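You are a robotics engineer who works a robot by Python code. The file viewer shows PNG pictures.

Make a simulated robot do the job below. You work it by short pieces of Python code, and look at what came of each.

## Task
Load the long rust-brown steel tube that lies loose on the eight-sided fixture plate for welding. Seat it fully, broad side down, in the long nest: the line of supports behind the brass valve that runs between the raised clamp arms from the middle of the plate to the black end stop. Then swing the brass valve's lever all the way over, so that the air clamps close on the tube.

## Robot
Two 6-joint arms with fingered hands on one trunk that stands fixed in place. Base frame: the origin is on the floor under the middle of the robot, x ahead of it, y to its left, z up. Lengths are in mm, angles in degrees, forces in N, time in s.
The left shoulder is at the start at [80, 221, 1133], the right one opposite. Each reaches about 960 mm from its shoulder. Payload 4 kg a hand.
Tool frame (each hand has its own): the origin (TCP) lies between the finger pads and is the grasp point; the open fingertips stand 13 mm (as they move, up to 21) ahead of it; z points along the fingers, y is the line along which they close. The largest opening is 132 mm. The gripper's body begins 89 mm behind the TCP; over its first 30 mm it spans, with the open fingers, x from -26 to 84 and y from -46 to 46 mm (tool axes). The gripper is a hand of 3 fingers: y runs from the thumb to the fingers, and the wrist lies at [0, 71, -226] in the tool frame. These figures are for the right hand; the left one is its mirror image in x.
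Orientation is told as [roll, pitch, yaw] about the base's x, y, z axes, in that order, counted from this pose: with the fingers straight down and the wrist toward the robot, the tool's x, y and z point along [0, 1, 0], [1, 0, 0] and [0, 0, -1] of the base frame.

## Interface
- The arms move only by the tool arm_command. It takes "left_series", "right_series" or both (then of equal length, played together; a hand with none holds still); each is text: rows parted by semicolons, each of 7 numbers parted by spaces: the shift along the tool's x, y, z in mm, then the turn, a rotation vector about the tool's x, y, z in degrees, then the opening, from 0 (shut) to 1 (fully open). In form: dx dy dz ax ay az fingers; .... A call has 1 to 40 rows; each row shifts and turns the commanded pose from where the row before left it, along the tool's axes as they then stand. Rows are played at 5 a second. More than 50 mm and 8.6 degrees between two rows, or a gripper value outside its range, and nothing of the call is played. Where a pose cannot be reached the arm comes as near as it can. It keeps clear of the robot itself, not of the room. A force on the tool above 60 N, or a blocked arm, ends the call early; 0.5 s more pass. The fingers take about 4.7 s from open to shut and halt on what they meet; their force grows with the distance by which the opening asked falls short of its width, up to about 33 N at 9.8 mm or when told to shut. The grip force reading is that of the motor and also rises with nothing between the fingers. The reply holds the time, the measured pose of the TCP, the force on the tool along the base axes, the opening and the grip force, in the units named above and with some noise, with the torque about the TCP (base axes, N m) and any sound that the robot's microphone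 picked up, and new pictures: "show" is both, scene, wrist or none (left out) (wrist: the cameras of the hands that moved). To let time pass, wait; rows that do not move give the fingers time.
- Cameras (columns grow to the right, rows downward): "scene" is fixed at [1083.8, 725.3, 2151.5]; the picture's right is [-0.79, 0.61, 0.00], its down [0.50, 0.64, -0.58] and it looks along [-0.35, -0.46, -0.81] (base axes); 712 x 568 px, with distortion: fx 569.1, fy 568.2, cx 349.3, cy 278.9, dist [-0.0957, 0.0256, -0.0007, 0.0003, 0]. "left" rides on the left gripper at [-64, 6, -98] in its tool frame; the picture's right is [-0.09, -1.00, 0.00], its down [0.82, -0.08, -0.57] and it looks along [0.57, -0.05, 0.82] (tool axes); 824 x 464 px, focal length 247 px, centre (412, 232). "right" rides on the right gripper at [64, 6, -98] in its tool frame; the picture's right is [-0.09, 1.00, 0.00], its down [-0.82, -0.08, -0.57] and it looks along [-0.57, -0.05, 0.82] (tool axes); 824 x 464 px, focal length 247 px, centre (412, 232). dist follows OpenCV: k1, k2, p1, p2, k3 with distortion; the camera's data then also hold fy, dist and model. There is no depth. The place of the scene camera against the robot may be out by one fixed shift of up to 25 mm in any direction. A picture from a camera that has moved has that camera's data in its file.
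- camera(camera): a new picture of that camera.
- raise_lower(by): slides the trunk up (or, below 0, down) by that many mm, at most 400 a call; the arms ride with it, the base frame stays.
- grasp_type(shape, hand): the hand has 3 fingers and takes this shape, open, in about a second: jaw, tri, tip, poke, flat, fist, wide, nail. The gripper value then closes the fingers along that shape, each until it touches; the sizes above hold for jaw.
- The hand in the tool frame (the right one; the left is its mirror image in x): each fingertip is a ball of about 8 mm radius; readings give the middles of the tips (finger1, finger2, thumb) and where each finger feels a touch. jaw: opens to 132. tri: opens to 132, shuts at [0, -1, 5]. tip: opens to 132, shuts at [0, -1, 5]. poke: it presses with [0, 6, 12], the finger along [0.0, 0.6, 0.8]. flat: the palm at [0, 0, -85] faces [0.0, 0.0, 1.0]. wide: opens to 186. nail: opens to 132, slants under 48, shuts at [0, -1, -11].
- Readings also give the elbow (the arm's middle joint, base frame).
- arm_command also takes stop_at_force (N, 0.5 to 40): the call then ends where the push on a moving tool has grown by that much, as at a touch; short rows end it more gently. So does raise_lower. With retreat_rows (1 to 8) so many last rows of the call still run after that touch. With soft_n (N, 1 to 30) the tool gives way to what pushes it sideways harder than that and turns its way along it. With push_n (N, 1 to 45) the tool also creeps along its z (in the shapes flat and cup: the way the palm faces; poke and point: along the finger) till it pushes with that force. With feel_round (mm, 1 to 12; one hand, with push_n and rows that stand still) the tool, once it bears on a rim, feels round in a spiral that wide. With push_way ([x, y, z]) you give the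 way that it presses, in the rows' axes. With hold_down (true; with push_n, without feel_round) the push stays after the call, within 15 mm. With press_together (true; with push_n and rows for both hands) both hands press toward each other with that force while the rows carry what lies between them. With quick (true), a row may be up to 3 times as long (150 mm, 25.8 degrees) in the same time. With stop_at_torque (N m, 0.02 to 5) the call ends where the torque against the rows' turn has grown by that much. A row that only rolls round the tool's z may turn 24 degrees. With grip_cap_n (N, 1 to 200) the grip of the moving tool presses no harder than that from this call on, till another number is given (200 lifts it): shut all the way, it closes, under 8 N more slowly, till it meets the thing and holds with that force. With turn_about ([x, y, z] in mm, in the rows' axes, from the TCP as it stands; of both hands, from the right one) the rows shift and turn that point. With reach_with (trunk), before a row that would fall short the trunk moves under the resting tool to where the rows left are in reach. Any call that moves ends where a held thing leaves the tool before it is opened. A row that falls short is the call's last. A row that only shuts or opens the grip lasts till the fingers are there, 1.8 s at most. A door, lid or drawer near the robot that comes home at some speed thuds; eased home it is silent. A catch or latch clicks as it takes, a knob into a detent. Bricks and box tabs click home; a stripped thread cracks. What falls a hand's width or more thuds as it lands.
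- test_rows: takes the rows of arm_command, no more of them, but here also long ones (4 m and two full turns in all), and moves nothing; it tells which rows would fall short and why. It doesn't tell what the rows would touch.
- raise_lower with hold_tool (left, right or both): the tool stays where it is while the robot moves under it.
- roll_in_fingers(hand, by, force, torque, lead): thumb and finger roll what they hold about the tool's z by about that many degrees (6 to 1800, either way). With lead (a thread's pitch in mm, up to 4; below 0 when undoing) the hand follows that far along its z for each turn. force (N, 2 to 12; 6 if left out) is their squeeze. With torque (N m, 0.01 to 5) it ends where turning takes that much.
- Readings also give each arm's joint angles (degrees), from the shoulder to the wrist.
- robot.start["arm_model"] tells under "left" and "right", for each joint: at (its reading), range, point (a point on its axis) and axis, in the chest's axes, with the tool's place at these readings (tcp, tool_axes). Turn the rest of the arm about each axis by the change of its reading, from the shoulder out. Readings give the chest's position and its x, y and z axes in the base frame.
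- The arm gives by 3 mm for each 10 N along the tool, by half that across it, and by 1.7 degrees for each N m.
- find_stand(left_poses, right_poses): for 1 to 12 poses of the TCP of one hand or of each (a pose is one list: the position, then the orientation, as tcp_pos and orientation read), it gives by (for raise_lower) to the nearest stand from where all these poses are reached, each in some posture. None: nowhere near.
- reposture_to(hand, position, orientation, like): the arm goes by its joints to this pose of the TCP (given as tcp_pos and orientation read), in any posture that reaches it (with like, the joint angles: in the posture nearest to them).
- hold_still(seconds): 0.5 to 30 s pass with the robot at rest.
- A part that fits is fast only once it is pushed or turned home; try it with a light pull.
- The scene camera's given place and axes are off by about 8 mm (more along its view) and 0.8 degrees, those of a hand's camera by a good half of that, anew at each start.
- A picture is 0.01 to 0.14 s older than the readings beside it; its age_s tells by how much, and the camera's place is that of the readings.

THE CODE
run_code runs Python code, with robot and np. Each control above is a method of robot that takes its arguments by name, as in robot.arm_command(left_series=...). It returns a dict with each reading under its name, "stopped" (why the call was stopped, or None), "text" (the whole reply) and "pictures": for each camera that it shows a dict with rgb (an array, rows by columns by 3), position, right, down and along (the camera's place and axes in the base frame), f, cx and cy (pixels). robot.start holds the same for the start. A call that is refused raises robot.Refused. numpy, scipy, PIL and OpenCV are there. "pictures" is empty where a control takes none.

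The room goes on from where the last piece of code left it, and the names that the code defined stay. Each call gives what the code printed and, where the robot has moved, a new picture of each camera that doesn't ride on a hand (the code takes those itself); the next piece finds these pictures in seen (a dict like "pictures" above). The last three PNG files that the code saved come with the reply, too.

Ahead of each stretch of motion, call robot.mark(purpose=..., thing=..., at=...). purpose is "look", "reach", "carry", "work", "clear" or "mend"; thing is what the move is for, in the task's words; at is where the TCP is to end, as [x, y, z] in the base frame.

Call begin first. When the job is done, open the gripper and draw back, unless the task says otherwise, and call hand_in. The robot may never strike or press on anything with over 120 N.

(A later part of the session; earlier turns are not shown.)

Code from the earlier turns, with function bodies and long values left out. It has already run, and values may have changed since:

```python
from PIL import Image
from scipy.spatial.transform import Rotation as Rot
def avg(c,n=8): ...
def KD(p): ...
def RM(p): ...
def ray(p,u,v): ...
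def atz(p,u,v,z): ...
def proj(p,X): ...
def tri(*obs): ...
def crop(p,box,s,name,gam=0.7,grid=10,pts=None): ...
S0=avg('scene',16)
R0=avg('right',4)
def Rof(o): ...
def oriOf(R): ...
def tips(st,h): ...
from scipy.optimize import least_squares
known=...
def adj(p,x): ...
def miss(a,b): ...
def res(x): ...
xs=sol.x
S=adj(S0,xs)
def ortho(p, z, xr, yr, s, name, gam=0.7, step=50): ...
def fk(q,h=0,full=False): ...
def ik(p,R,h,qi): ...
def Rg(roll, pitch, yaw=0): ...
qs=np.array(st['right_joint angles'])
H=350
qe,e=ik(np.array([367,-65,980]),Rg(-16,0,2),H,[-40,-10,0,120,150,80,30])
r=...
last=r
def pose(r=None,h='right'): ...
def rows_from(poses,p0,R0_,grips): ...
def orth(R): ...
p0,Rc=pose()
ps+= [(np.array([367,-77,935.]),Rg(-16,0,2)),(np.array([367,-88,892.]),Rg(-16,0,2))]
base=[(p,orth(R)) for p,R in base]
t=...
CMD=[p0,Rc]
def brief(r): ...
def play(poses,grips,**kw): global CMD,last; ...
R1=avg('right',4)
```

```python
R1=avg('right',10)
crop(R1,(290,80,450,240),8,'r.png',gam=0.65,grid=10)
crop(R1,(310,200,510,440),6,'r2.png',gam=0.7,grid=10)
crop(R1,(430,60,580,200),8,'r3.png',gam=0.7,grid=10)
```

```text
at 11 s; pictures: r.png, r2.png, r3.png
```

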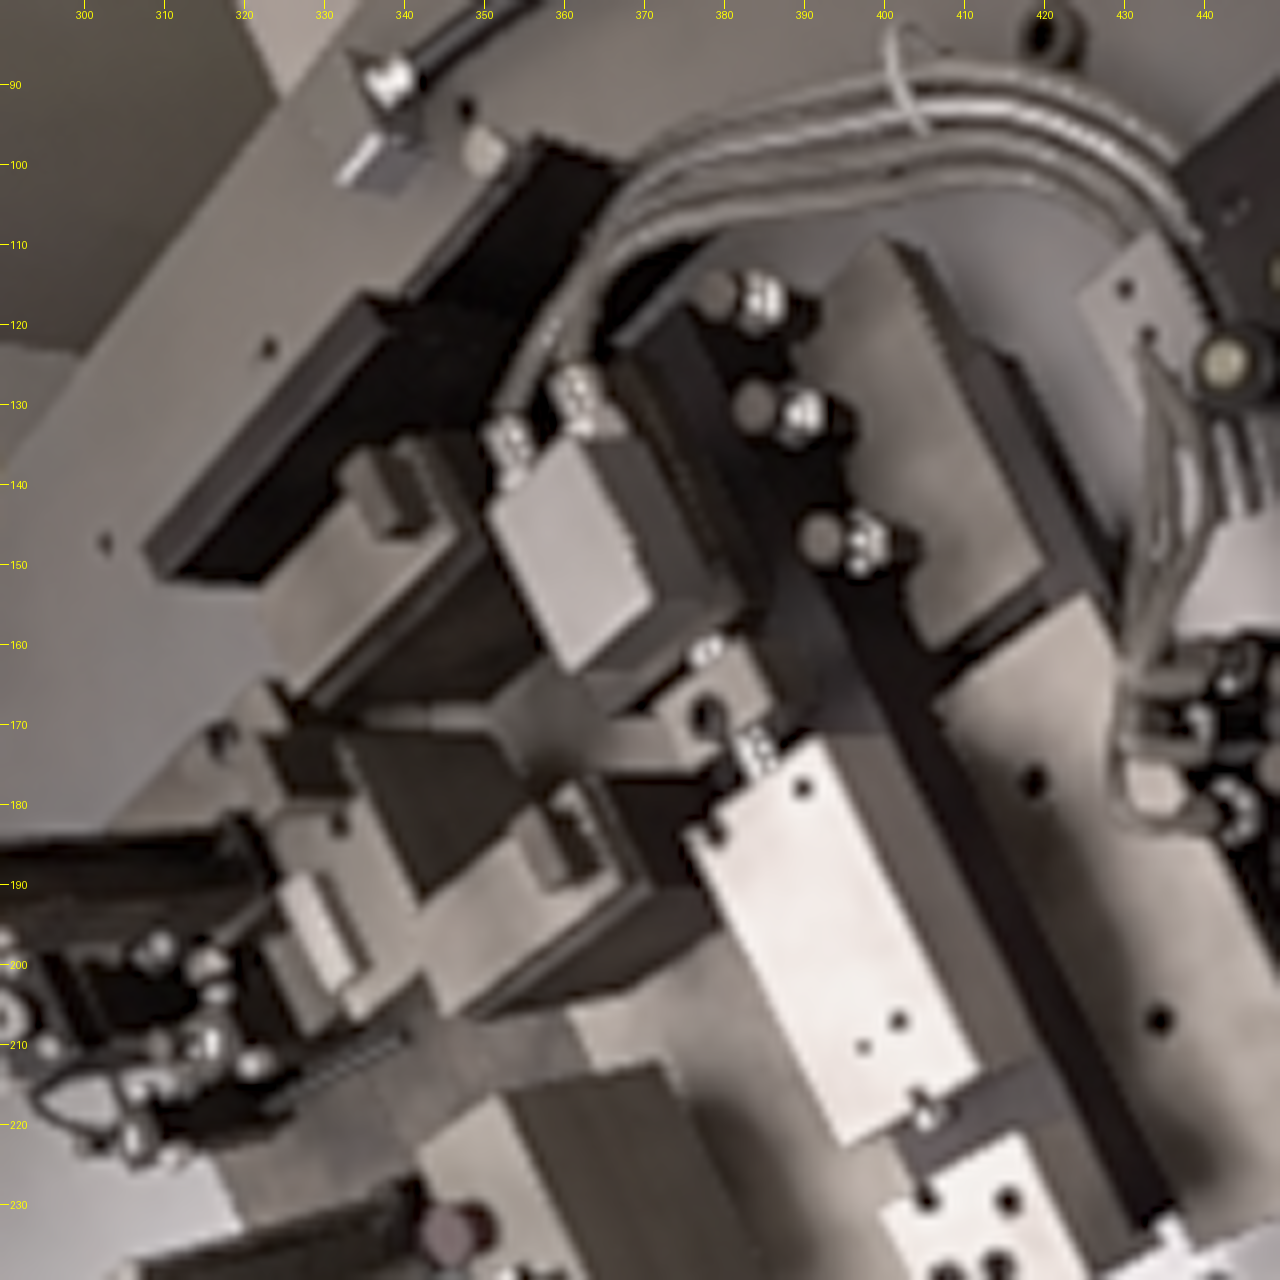

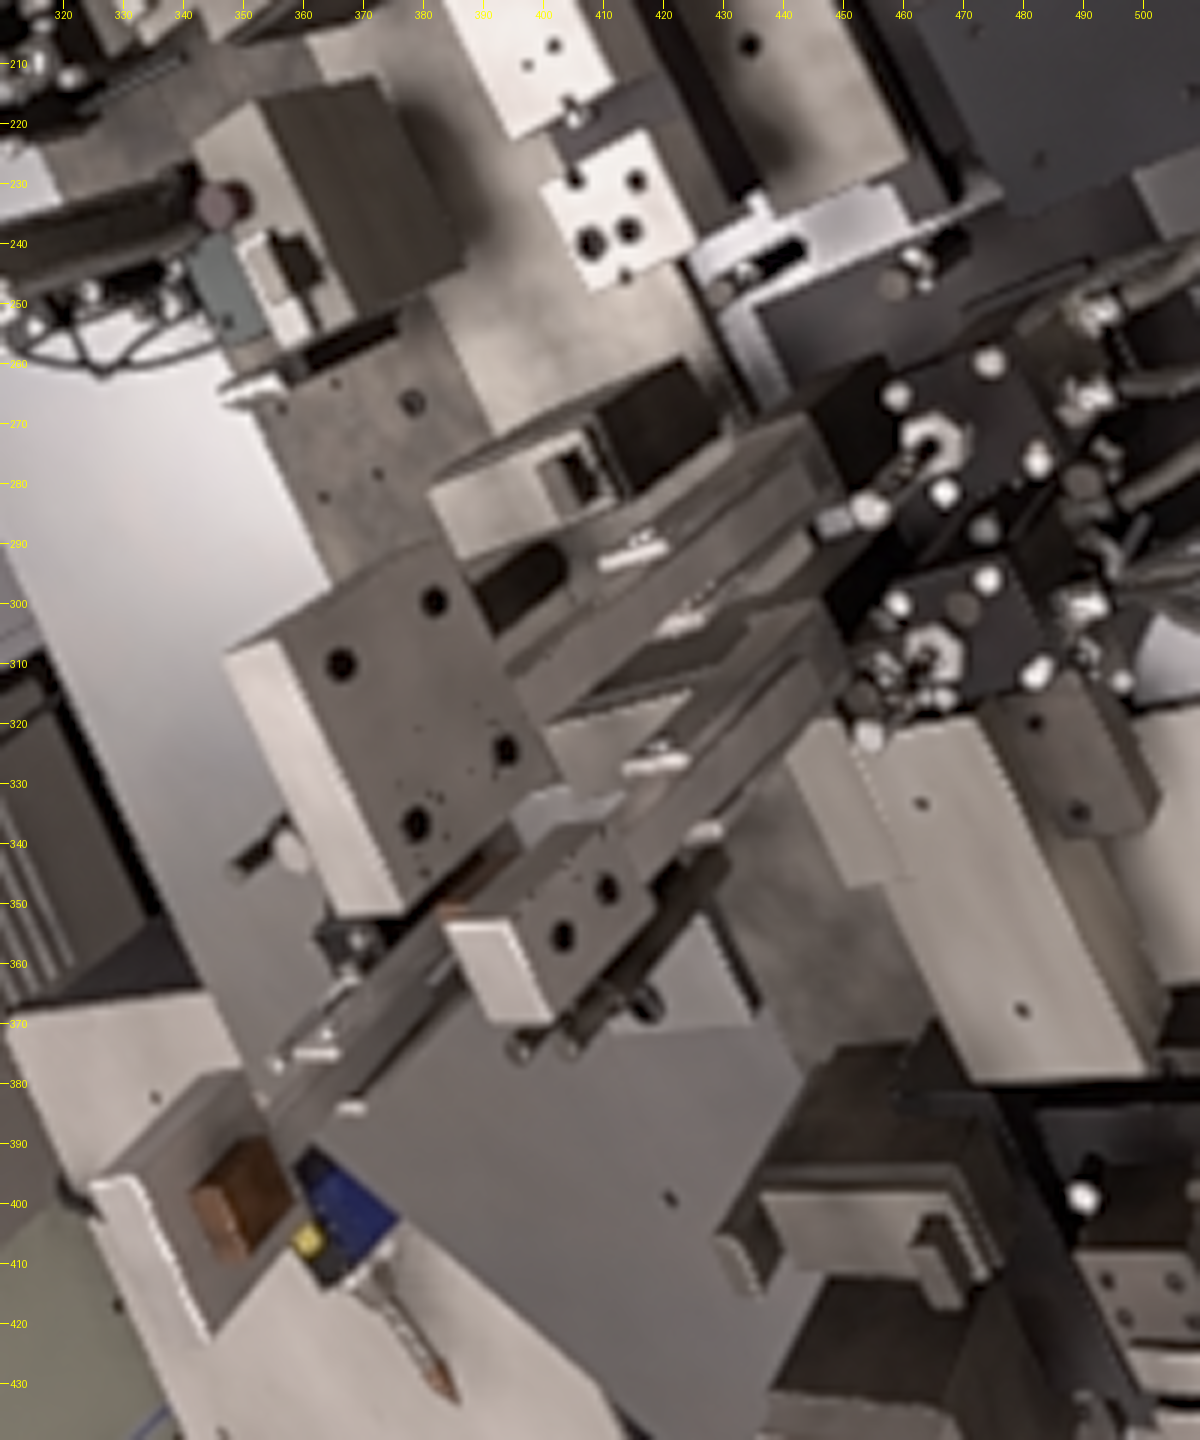

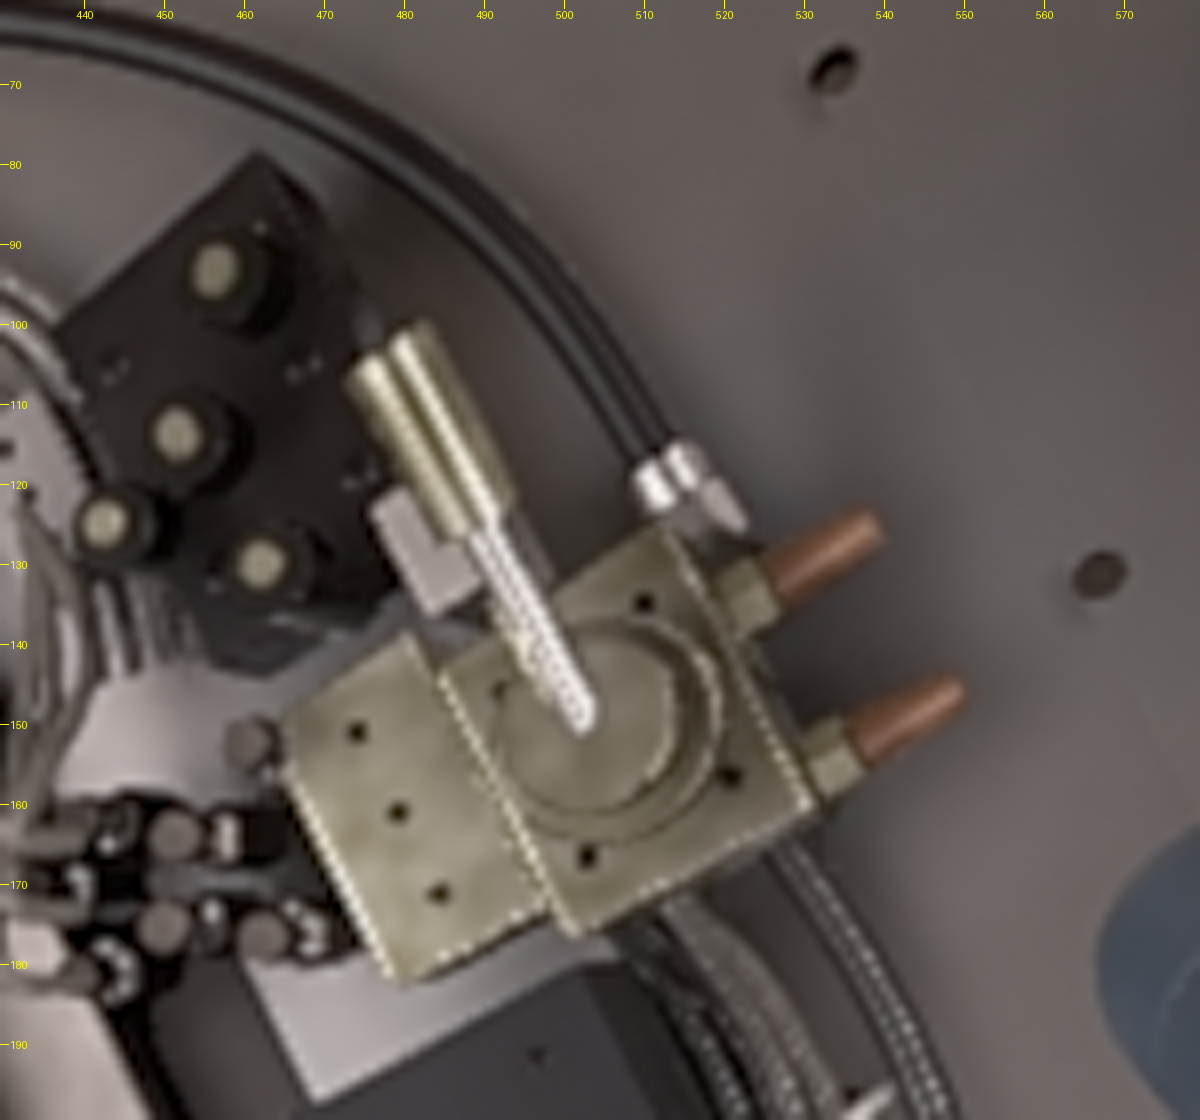

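```python
RAW={'S':S0,'R0':R0,'R1':R1}
OBS={
'hA':dict(R0=(554,46.3),S=(337.8,227.6),R1=(566.8,131.2)),
'hB':dict(S=(318,208),R1=(533.6,68.2)),
'b1':dict(R0=(645,41),S=(304.4,237.4),R1=(484.3,171.1)),
'b2':dict(R0=(639.7,55.7),S=(300.8,233.7),R1=(479.2,161)),
'b3':dict(R0=(634.6,70),S=(297.1,230),R1=(474.1,151)),
'v1':dict(R0=(611.7,37.2),R1=(520.8,156.5)),'v2':dict(R0=(603,66.2),R1=(510,134.8)),
'w1':dict(R0=(776.5,39),S=(258,249),R1=(401.8,207)),'w2':dict(R0=(786,37.7),S=(254.4,251.2),R1=(397.4,210.3)),'w3':dict(S=(249,236.4),R1=(389.8,178)),
'p1':dict(R0=(722.5,24),R1=(434.4,207)),
'f1':dict(S=(262.4,266.5),R1=(408,240)),'f2':dict(S=(267.2,264.3),R1=(414.2,237.7)),'f3':dict(S=(268.2,259.9),R1=(415.5,229.5)),
'g1':dict(S=(305.9,320.2),R1=(463,333.4)),'g2':dict(S=(321.3,338.5),R1=(479.8,367.8)),
'k1':dict(S=(286.3,207),R1=(456.3,93.2)),'k2':dict(S=(284.5,213.8),R1=(451.5,113.8)),'k3':dict(S=(279.6,218),R1=(442.3,124.8)),'k4':dict(S=(290.8,219.8),R1=(461.9,130)),
'pink':dict(S=(209.3,269.5),R1=(345.8,233.3)),
'B1':dict(S=(310.1,374.3),R1=(444.3,449.3)),'B2':dict(S=(322.5,366.2),R1=(460.7,451.3)),
}
def adjh(p,x):
    M=RM(p).T
    return adj(p,np.r_[M@x[:3],M@x[3:6]])
def bundle():
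    global C,XH,XS,PTS
    names=list(OBS); hv=[k for k in RAW if k!='S']
    X0=np.array([tri(*[((S if c=='S' else RAW[c]),*uv) for c,uv in OBS[n].items()])[0] for n in names])
    n0=12+6*len(hv)
    def cams(x):
        d={'S':adj(S0,x[:6])}
        for i,k in enumerate(hv): d[k]=adj(adjh(RAW[k],x[6:12]),x[12+6*i:18+6*i])
        return d
    by={c:[(i,OBS[n][c]) for i,n in enumerate(names) if c in OBS[n]] for c in RAW}
    def f(x):
        c=cams(x);X=x[n0:].reshape(-1,3);r=[]
        for k,l in by.items():
            if l: r.append(((proj(c[k],X[[i for i,_ in l]])-np.array([uv for _,uv in l]))/0.4).ravel())
        r.append(((proj(c['S'],[k[0] for k in known])-np.array([k[1] for k in known]))/0.7).ravel())
        r+=[x[:3]/17,x[3:6]/0.6,x[6:9]/3,x[9:12]/0.35]
        for i in range(len(hv)): r+=[x[12+6*i:15+6*i]/0.6,x[15+6*i:18+6*i]/0.1]
        return np.concatenate(r)
    s=least_squares(f,np.r_[xs,np.zeros(n0-6),X0.ravel()],loss='soft_l1')
    C=cams(s.x);XS=s.x[:6];XH=s.x[6:12];PTS=dict(zip(names,s.x[n0:].reshape(-1,3)))
    print('cost',s.cost,XS.round(2).tolist(),XH.round(2).tolist())
    for n in names: print(n,PTS[n],max(np.abs(proj(C[c],PTS[n])[0]-uv).max() for c,uv in OBS[n].items()).round(1),end=' | ')
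    print()
bundle()
def T(n,**k): 
    r=tri(*[(C[c],*uv) for c,uv in k.items()]); print(n,*r); return r[0]
T('tube far -y',S=(338.7,202),R1=(588,58));T('tube near -y',S=(353.5,193),R1=(650,14));T('tube far +y',S=(418.7,274),R1=(748,326))
T('stop top far',S=(182.5,224),R1=(310,151.5))
T('sup1 far +y',S=(194,234.5),R1=(326.5,167))
T('sup2 far +y',S=(210,254.7),R1=(345,206.5))
T('sup3 far -y',S=(240.5,294.5),R1=(380.7,281.7))
T('farblock near -y',S=(213.5,261),R1=(351.5,216.3));T('farblock near +y',S=(228.5,280.5),R1=(369,252.3))
T('clampA top',S=(264,233.5),R1=(346.8,308.5));T('clampA top',S=(283.5,243.5),R1=(376.5,351.7))
T('clampB top',S=(277,269),R1=(383.5,353));T('clampB top',S=(289.5,270.5),R1=(402,370))
T('clampC top',S=(230.5,314.5),R1=(332,395.5));T('clampC top',S=(242.3,329.5),R1=(344.5,422.5))
T('clampE pad',S=(165,204),R1=(229,190))
T('lever tip',S=(301.3,202.7),R1=(477.8,103))
```

```text
cost 5.5205118108827484 [-5.46, -15.13, -8.51, -0.69, -0.3, 0.51] [-0.84, -0.45, 7.07, 0.08, 0.16, 0.05]
hA [ 450.1 -200.1  875.4] 0.1 | hB [ 450.4 -300.2  874.5] 0.2 | b1 [ 563.5 -205.5  907.8] 0.2 | b2 [ 563.6 -222.8  907.7] 0.1 | b3 [ 563.8 -240.5  907.4] 0.2 | v1 [ 509.4 -196.6  915.7] 0.0 | v2 [ 509.1 -230.3  915.6] 0.0 | w1 [ 702.8 -218.3  948. ] 0.1 | w2 [ 714.6 -217.9  947.6] 0.2 | w3 [ 699.1 -272.1  947.8] 0.0 | p1 [ 673.2 -196.   896.9] 0.0 | f1 [ 724.1 -162.8  944.7] 0.0 | f2 [ 709.9 -161.5  944.4] 0.0 | f3 [ 700.  -173.   944.3] 0.1 | g1 [720.8  32.4 921.7] 0.2 | g2 [720.6  99.7 921.9] 0.0 | k1 [ 545.6 -323.2  922.4] 0.1 | k2 [ 564.8 -303.1  923. ] 0.0 | k3 [ 584.7 -298.7  922.5] 0.0 | k4 [ 562.4 -274.2  920.9] 0.1 | pink [ 845.2 -230.1  959.8] 0.2 | B1 [815.  195.9 994.3] 0.1 | B2 [781.  195.8 993.5] 0.1 | 
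tube far -y [ 400.9 -260.9  901.9] [0.1, 0.1]
tube near -y [ 344.2 -261.6  904.3] [0.5, 0.5]
tube far +y [389.1  87.3 902.9] [0.1, 0.1]
stop top far [ 829.7 -406.8  968.6] [1.6, 1.6]
sup1 far +y [ 819.2 -365.4  955.7] [0.6, 0.6]
sup2 far +y [ 818.5 -276.5  955.7] [0.8, 0.8]
sup3 far -y [ 819.3 -113.5  955.4] [0.3, 0.3]
farblock near -y [ 820.2 -255.1  950.3] [0.0, 0.0]
farblock near +y [ 820.2 -175.3  949.1] [0.3, 0.3]
clampA top [ 720.1 -118.6 1118. ] [0.4, 0.4]
clampA top [ 701.   -62.5 1120.3] [0.3, 0.3]
clampB top [ 741.4  -38.  1080.4] [1.3, 1.3]
clampB top [ 720.7  -13.9 1082.5] [0.2, 0.2]
clampC top [ 894.    13.7 1091.6] [0.2, 0.2]
clampC top [ 893.3   61.9 1091.3] [0.7, 0.7]
clampE pad [ 865.9 -353.6 1118.1] [0.7, 0.7]
lever tip [ 519.5 -277.4  961.7] [0.0, 0.0]
at 11 s; pictures: none, as the robot has not moved
```

```python
def stack(ims,name):
    W=max(i.width for i in ims);Hh=sum(i.height for i in ims);o=Image.new('RGB',(W,Hh));y=0
    for i in ims:o.paste(i,(0,y));y+=i.height
    o.save(name)
stack([ortho(C[c],955,(710,880),(-440,30),3.3,None,gam=0.6,step=20) for c in ['R1','S']],'r.png')
stack([ortho(C[c],903,(300,440),(-300,130),3.6,None,gam=0.7,step=20) for c in ['R1','S']],'r2.png')
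```

```text
at 11 s; pictures: r.png, r2.png
```

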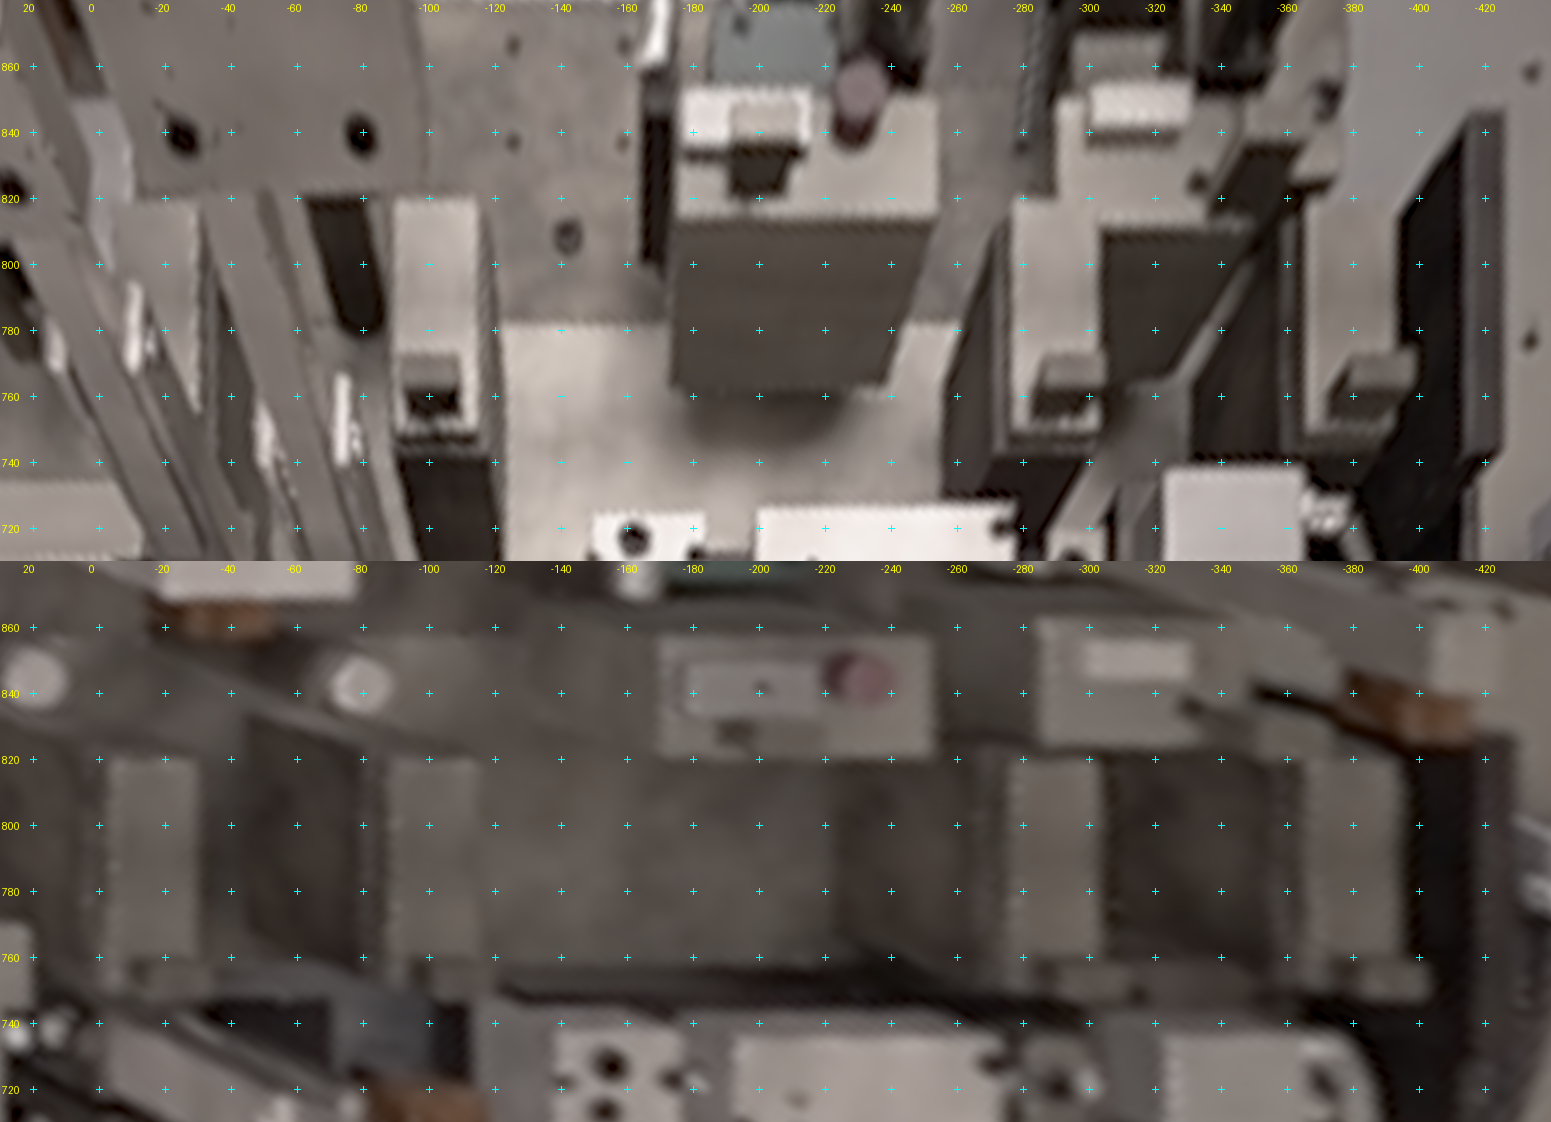

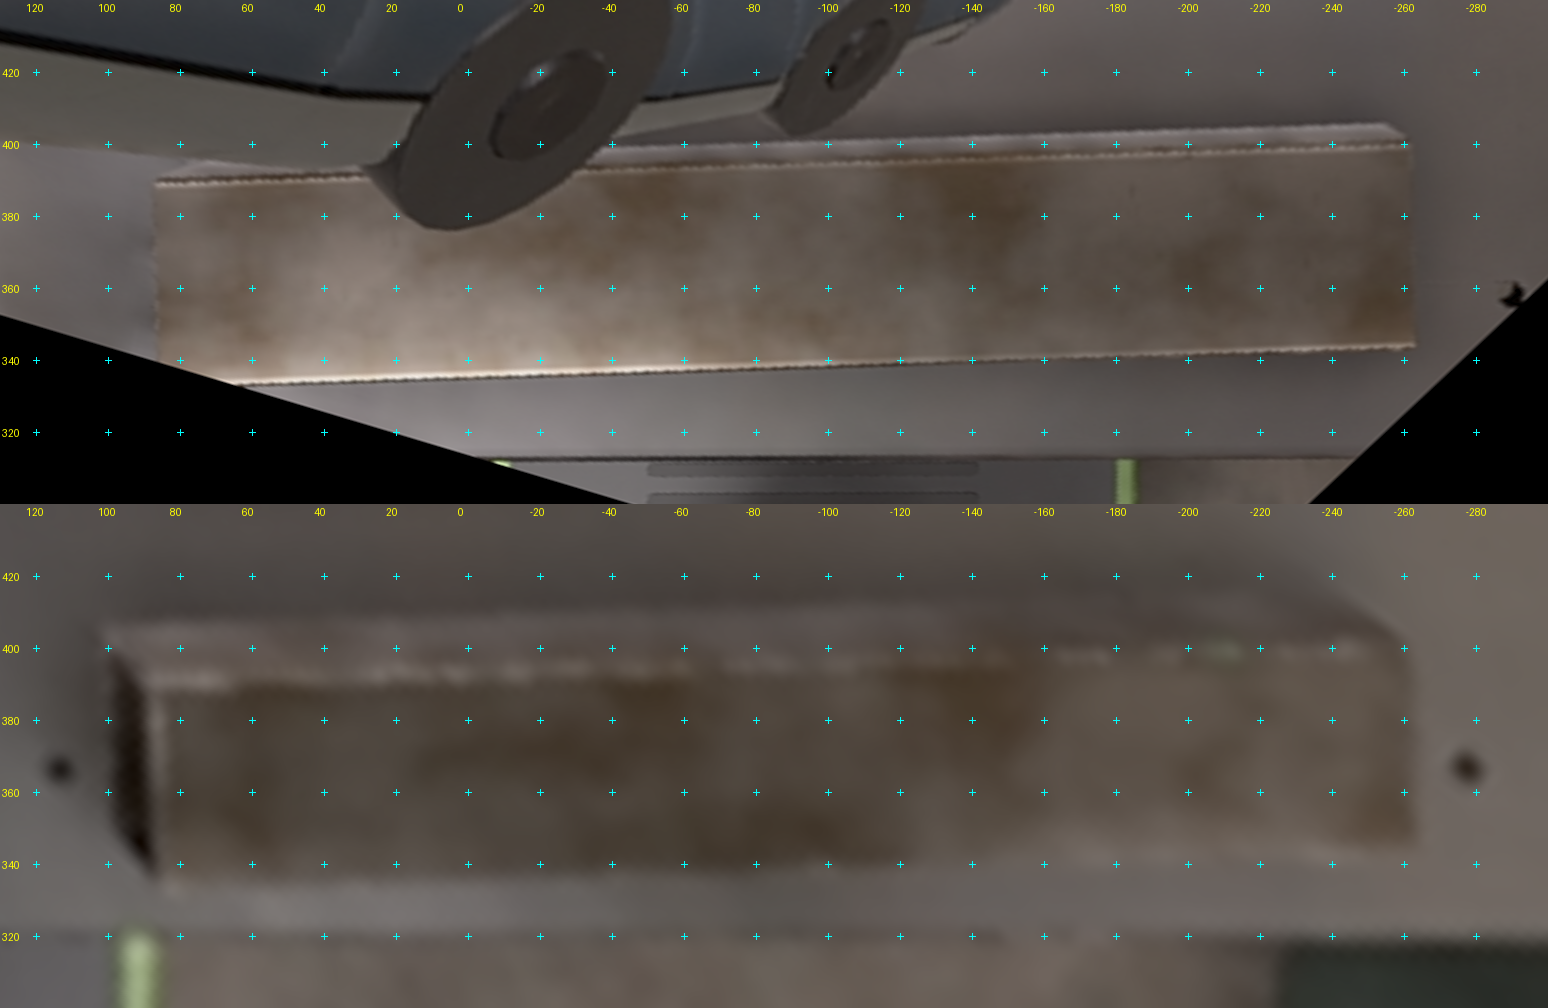

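```python
def now(n=4):
    global last
    rs=[robot.camera(camera='right') for i in range(n)]
    if 'right_tcp_pos' not in rs[0]: return pose()
    last=rs[-1]
    return np.mean([pose(r)[0] for r in rs],0),orth(np.mean([pose(r)[1] for r in rs],0))
print(robot.camera(camera='right').keys())
CMD=list(now()); print(CMD[0],oriOf(CMD[1]))
from scipy.spatial.transform import Slerp
def line(p1,R1_,n,start=None,ease=False):
    p0,R0_=start or CMD
    sl=Slerp([0,1],Rot.from_matrix([R0_,R1_])); ts=np.linspace(0,1,n+1)[1:]
    if ease: ts=0.5*ts+0.5*(1-np.cos(np.pi*ts))/2
    return [(p0+(np.array(p1,float)-p0)*t,sl(t).as_matrix()) for t in ts]
RGp=Rg(-16,0,1.8)
pl=line([366,-66,985],RGp,12,ease=True)
print(robot.test_rows(right_series=rows_from(pl,*CMD,1))['text'])
robot.mark(purpose="reach",thing="long rust-brown steel tube",at=[366.5,-90,903])
play(pl,list(np.linspace(1,0.66,12)))
RAW['R2']=avg('right',6); L2=last
crop(RAW['R2'],(0,0,824,464),2,'r.png',gam=0.8,grid=50)
```

```text
dict_keys(['stopped', 'text', 'taken', 'pictures'])
[ 525.4 -161.2 1205.4] [ 23.1  30.1 154.8]
every row is in reach
right fingertips at the last pose, as now bent (base frame): [[292.0, -80.0, 981.0], [291.0, -57.0, 974.0], [440.0, -63.0, 979.0]]
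{'stopped': None, 'time_s': 13.7, 'right_tcp_pos': [363.8, -64.9, 981.5], 'right_orientation': [15.8, 0.1, -178.4], 'right_ft_force': [-0.8, -1.0, 0.3], 'right_moment': [-0.01, -0.01, 0.02], 'right_finger_gap': 89.0, 'right_grasp_force': 0.0, 'right_fingertips': [[11.6, 51.8, 4.8], [-12.7, 52.3, 5.1], [0.0, -52.4, 5.2]], 'right_joint angles': [-45.7, -10.7, 0.0, 122.4, 143.2, 88.5, 31.5], 'right_elbow': [57.1, -243.8, 1107.7], "right joints allow a turn about the tool's z of": [50.0, -30.0], 'chest position': [1.7, 2.1, 1482.9]}
["right joints allow a turn about the tool's z of: [50.0, -30.0]"]
at 14 s; pictures: scene, r.png
```

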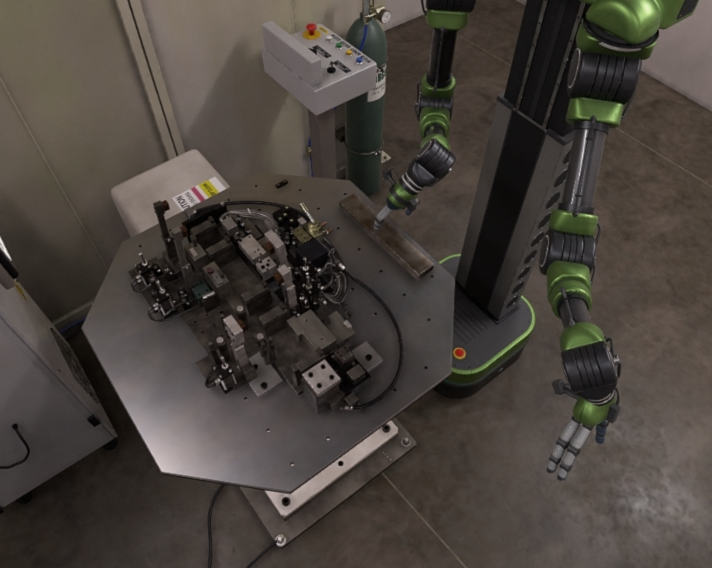

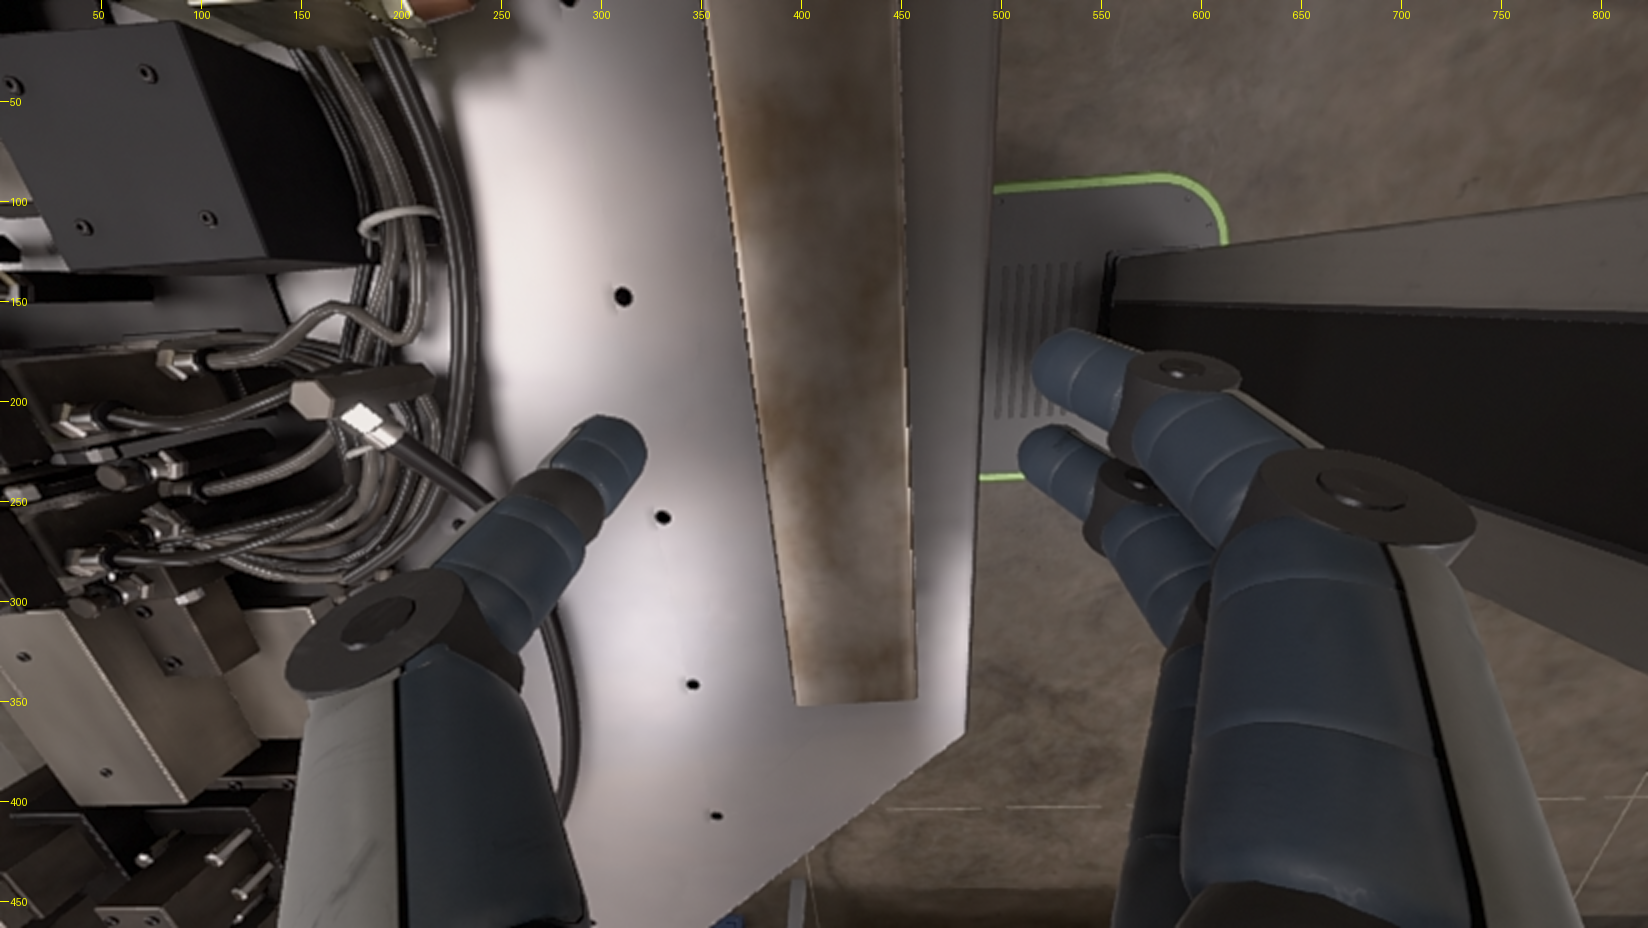

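```python
OBS['hC']=dict(R2=(311,147.6),S=(358.5,248.4));OBS['hD']=dict(R2=(331,258),S=(380.5,270.6));OBS['hE']=dict(R2=(346,341.5),S=(403.7,294.2))
OBS['g1']['R2']=(11.5,327.8);OBS['g2']['R2']=(52.7,385.8);OBS['hF']=dict(R2=(228.8,261.5),R1=(556.8,282),S=(352,288.4))
OBS['tc']=dict(R2=(397.7,352.3),R1=(748,326),S=(418.7,274))
bundle()
stack([ortho(C[c],904,(300,440),(-300,130),3.6,None,gam=0.7,step=20) for c in ['R1','R2']],'r2.png')
crop(C['R2'],(260,130,600,300),4,'r.png',pts=tips(L2,'right'),grid=20)
```

```text
cost 7.1266990082907045 [-3.73, -15.22, -9.42, -0.69, -0.23, 0.49] [-0.18, -0.09, 7.7, 0.17, 0.1, 0.02]
hA [ 450.  -200.1  875.3] 0.1 | hB [ 450.2 -300.   874.7] 0.2 | b1 [ 563.3 -205.5  907.6] 0.2 | b2 [ 563.3 -222.9  907.5] 0.1 | b3 [ 563.6 -240.5  907.2] 0.2 | v1 [ 509.2 -196.7  915.5] 0.0 | v2 [ 508.9 -230.3  915.4] 0.1 | w1 [ 702.6 -218.4  947.5] 0.1 | w2 [ 714.4 -218.   947.1] 0.2 | w3 [ 698.8 -272.2  947.4] 0.0 | p1 [ 672.8 -196.1  896.7] 0.0 | f1 [ 723.8 -162.9  944.1] 0.0 | f2 [ 709.7 -161.6  943.9] 0.0 | f3 [ 699.7 -173.1  943.7] 0.1 | g1 [720.7  32.  920.6] 0.2 | g2 [720.4  99.5 920.9] 0.1 | k1 [ 545.4 -323.1  922.3] 0.1 | k2 [ 564.5 -303.   922.9] 0.0 | k3 [ 584.5 -298.7  922.3] 0.0 | k4 [ 562.1 -274.2  920.8] 0.0 | pink [ 845.  -230.3  959.2] 0.2 | B1 [814.9 195.4 993.1] 0.1 | B2 [780.9 195.4 992.3] 0.1 | hC [ 449.2 -100.5  874. ] 0.2 | hD [449.2  -0.7 873.9] 0.1 | hE [449.4  99.3 873.6] 0.2 | hF [549.3  -1.4 874.6] 0.3 | tc [389.4  86.8 902.7] 0.2 |
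at 14 s; pictures: r2.png, r.png
```

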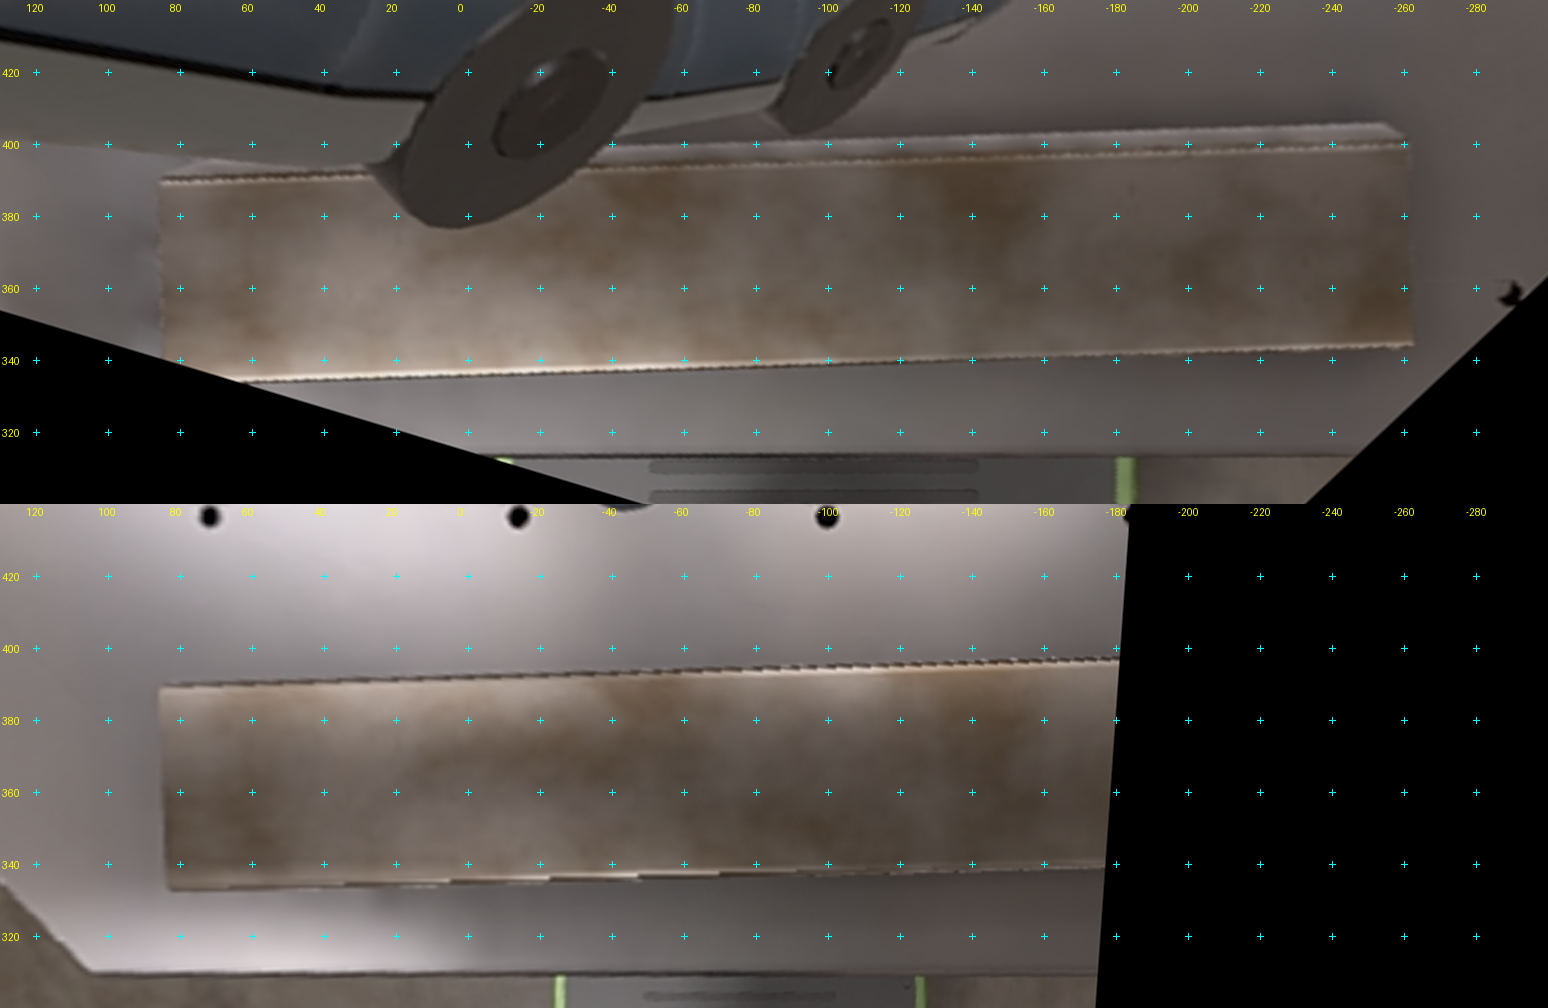

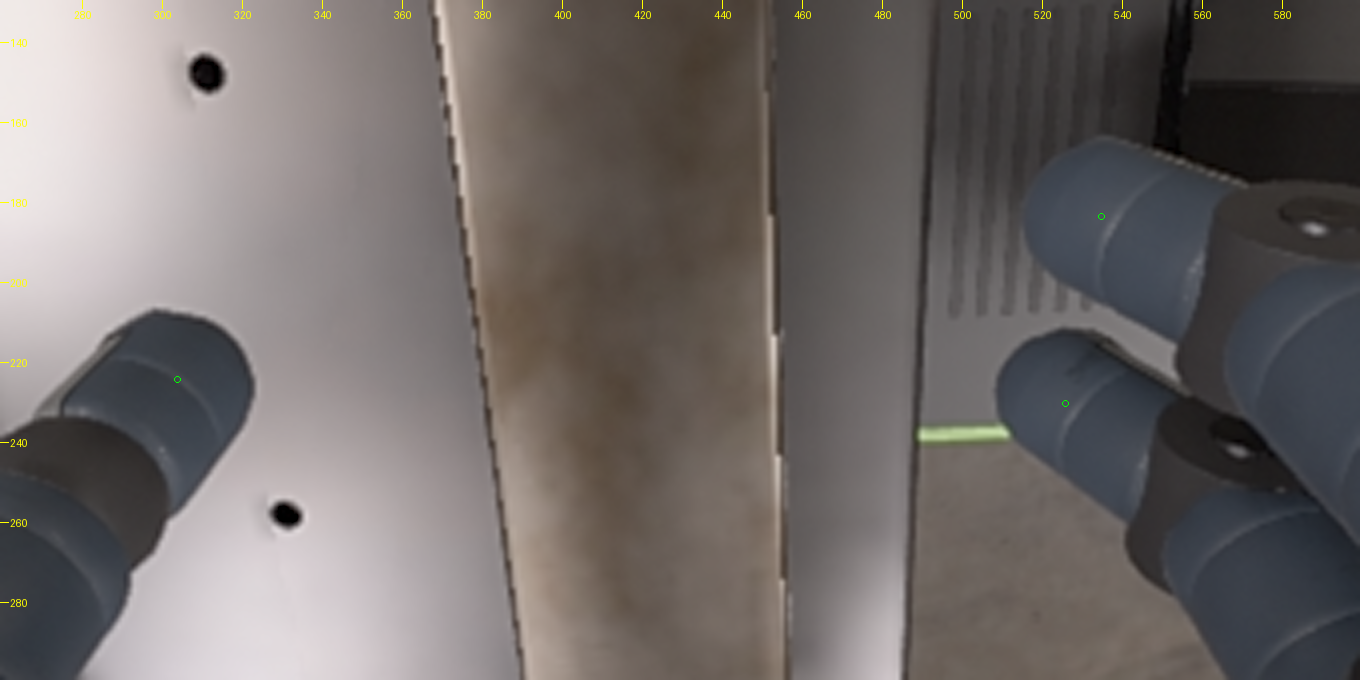

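```python
CMD=list(pose())
robot.mark(purpose="reach",thing="long rust-brown steel tube",at=[366,-92,894.5])
play(line([366,-92,894.5],RGp,8,ease=True),0.66)
print(tips(last,'right'))
```

```text
{'stopped': None, 'time_s': 16.2, 'right_tcp_pos': [367.3, -92.0, 895.5], 'right_orientation': [16.0, 0.0, -177.8], 'right_ft_force': [-0.7, 0.1, -0.1], 'right_moment': [0.01, -0.05, -0.04], 'right_finger_gap': 89.0, 'right_grasp_force': 0.1, 'right_fingertips': [[11.6, 51.8, 4.8], [-12.7, 52.3, 5.1], [0.0, -52.4, 5.2]], 'right_joint angles': [-41.3, -15.2, 0.0, 111.8, 143.6, 73.7, 36.6], 'right_elbow': [34.2, -260.4, 1113.6], "right joints allow a turn about the tool's z of": [70.0, -20.0], 'chest position': [1.6, 2.0, 1482.9]}
["right joints allow a turn about the tool's z of: [70.0, -20.0]"]
[[ 316.  -106.5  894.1]
 [ 314.6  -83.2  887.1]
 [ 419.7  -91.4  890.5]]
at 16 s; pictures: scene
```

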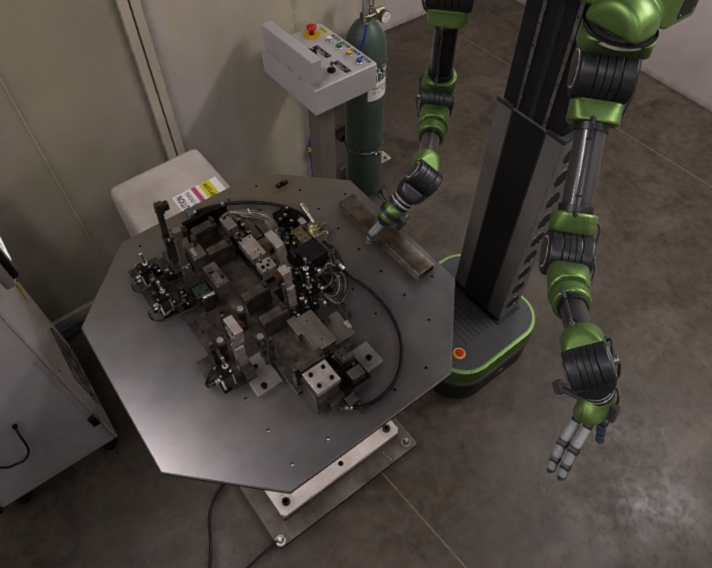

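```python
CMD=list(pose())
play([tuple(CMD)]*3,0)
RAW3=avg('right',4); L3=last
crop(RAW3,(0,0,824,464),2,'r.png',gam=0.8,grid=50)
```

```text
{'stopped': None, 'time_s': 18.6, 'right_tcp_pos': [367.8, -91.7, 894.7], 'right_orientation': [16.1, -0.1, -177.9], 'right_ft_force': [0.6, -0.8, 1.1], 'right_mean force': [-0.08, -0.24, 0.05], 'right_moment': [-0.02, 0.11, -0.03], 'right_finger_gap': 53.6, 'right_grasp_force': 33.0, 'right_fingertips': [[12.2, 35.6, 5.1], [-11.2, 36.7, 5.0], [-0.6, -34.8, 3.9]], 'right_touch': [[11.9, 31.3, 5.0], [-11.4, 31.0, 5.8], [0.1, -29.0, 4.1]], 'right_joint angles': [-41.2, -15.1, 0.0, 111.6, 143.7, 73.7, 36.6], 'right_elbow': [34.6, -261.3, 1112.4], "right joints allow a turn about the tool's z of": [70.0, -20.0], 'chest position': [2.0, 1.8, 1482.9]}
["right joints allow a turn about the tool's z of: [70.0, -20.0]"]
at 19 s; pictures: scene, r.png
```

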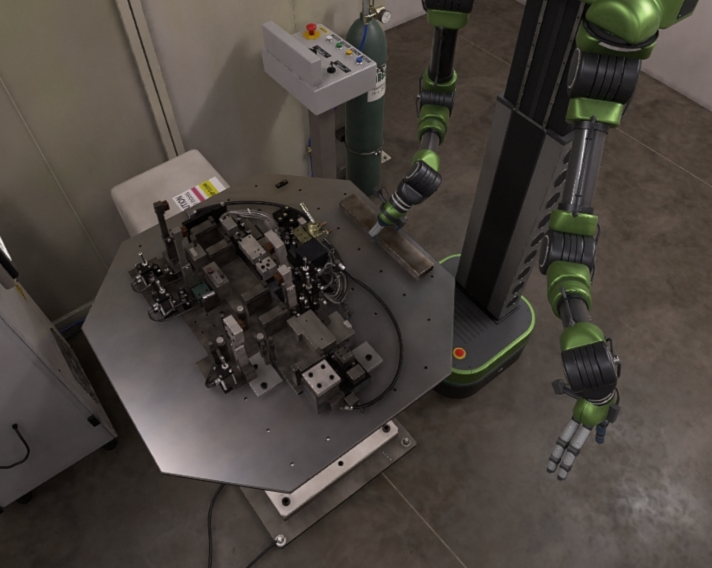

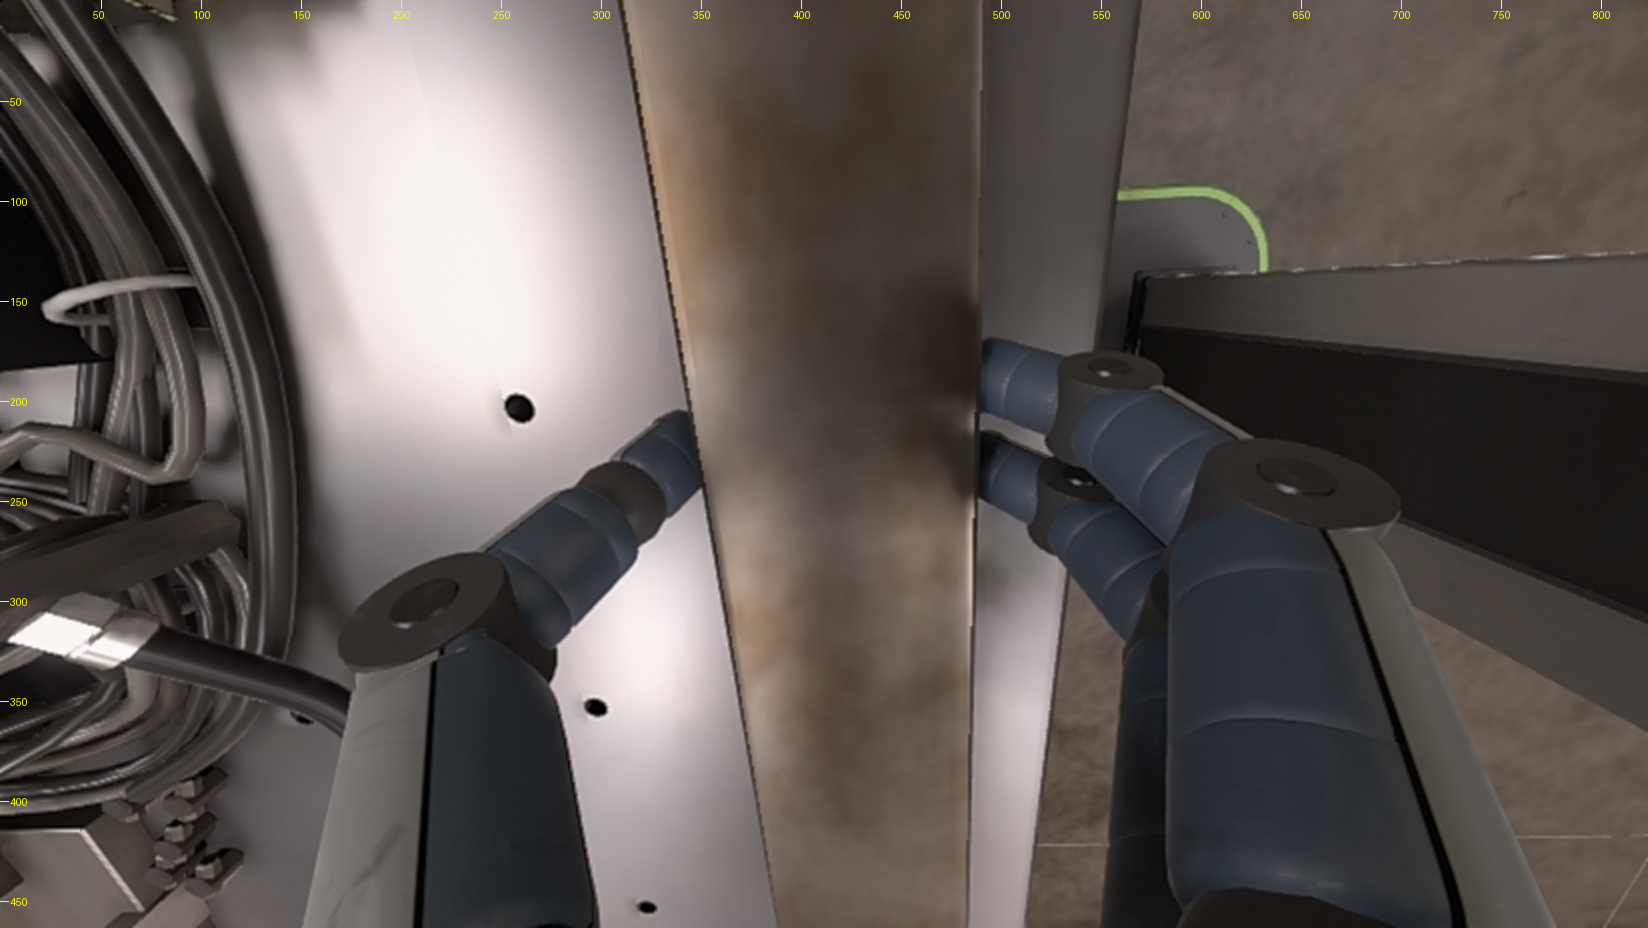

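```python
PG,RG_=pose()
robot.mark(purpose="carry",thing="long rust-brown steel tube",at=[792,-226,975])
CMD=list(pose())
play(line(CMD[0]+[4,0,90],CMD[1],8,ease=True),0)
RAW4=avg('right',4); L4=last; S4=adj(avg('scene',6),XS)
crop(RAW4,(0,0,824,464),2,'r.png',gam=0.8,grid=50)
crop(S4,(310,140,470,300),6,'s.png')
```

```text
{'stopped': None, 'time_s': 20.7, 'right_tcp_pos': [371.1, -92.6, 986.6], 'right_orientation': [16.1, 0.1, -177.8], 'right_ft_force': [-0.1, 1.1, -12.9], 'right_moment': [-0.06, -0.04, -0.01], 'right_finger_gap': 53.5, 'right_grasp_force': 32.9, 'right_fingertips': [[12.2, 35.6, 5.1], [-11.9, 35.7, 6.3], [-0.6, -34.8, 3.9]], 'right_touch': [[12.1, 30.7, 5.0], [-10.4, 31.2, 5.9], [0.4, -28.7, 4.3]], 'right_joint angles': [-40.9, -12.8, 0.0, 125.0, 145.3, 86.1, 27.1], 'right_elbow': [46.9, -251.5, 1109.2], "right joints allow a turn about the tool's z of": [50.0, -20.0], 'chest position': [4.7, 1.4, 1484.1]}
["right joints allow a turn about the tool's z of: [50.0, -20.0]"]
at 21 s; pictures: scene, r.png, s.png
```

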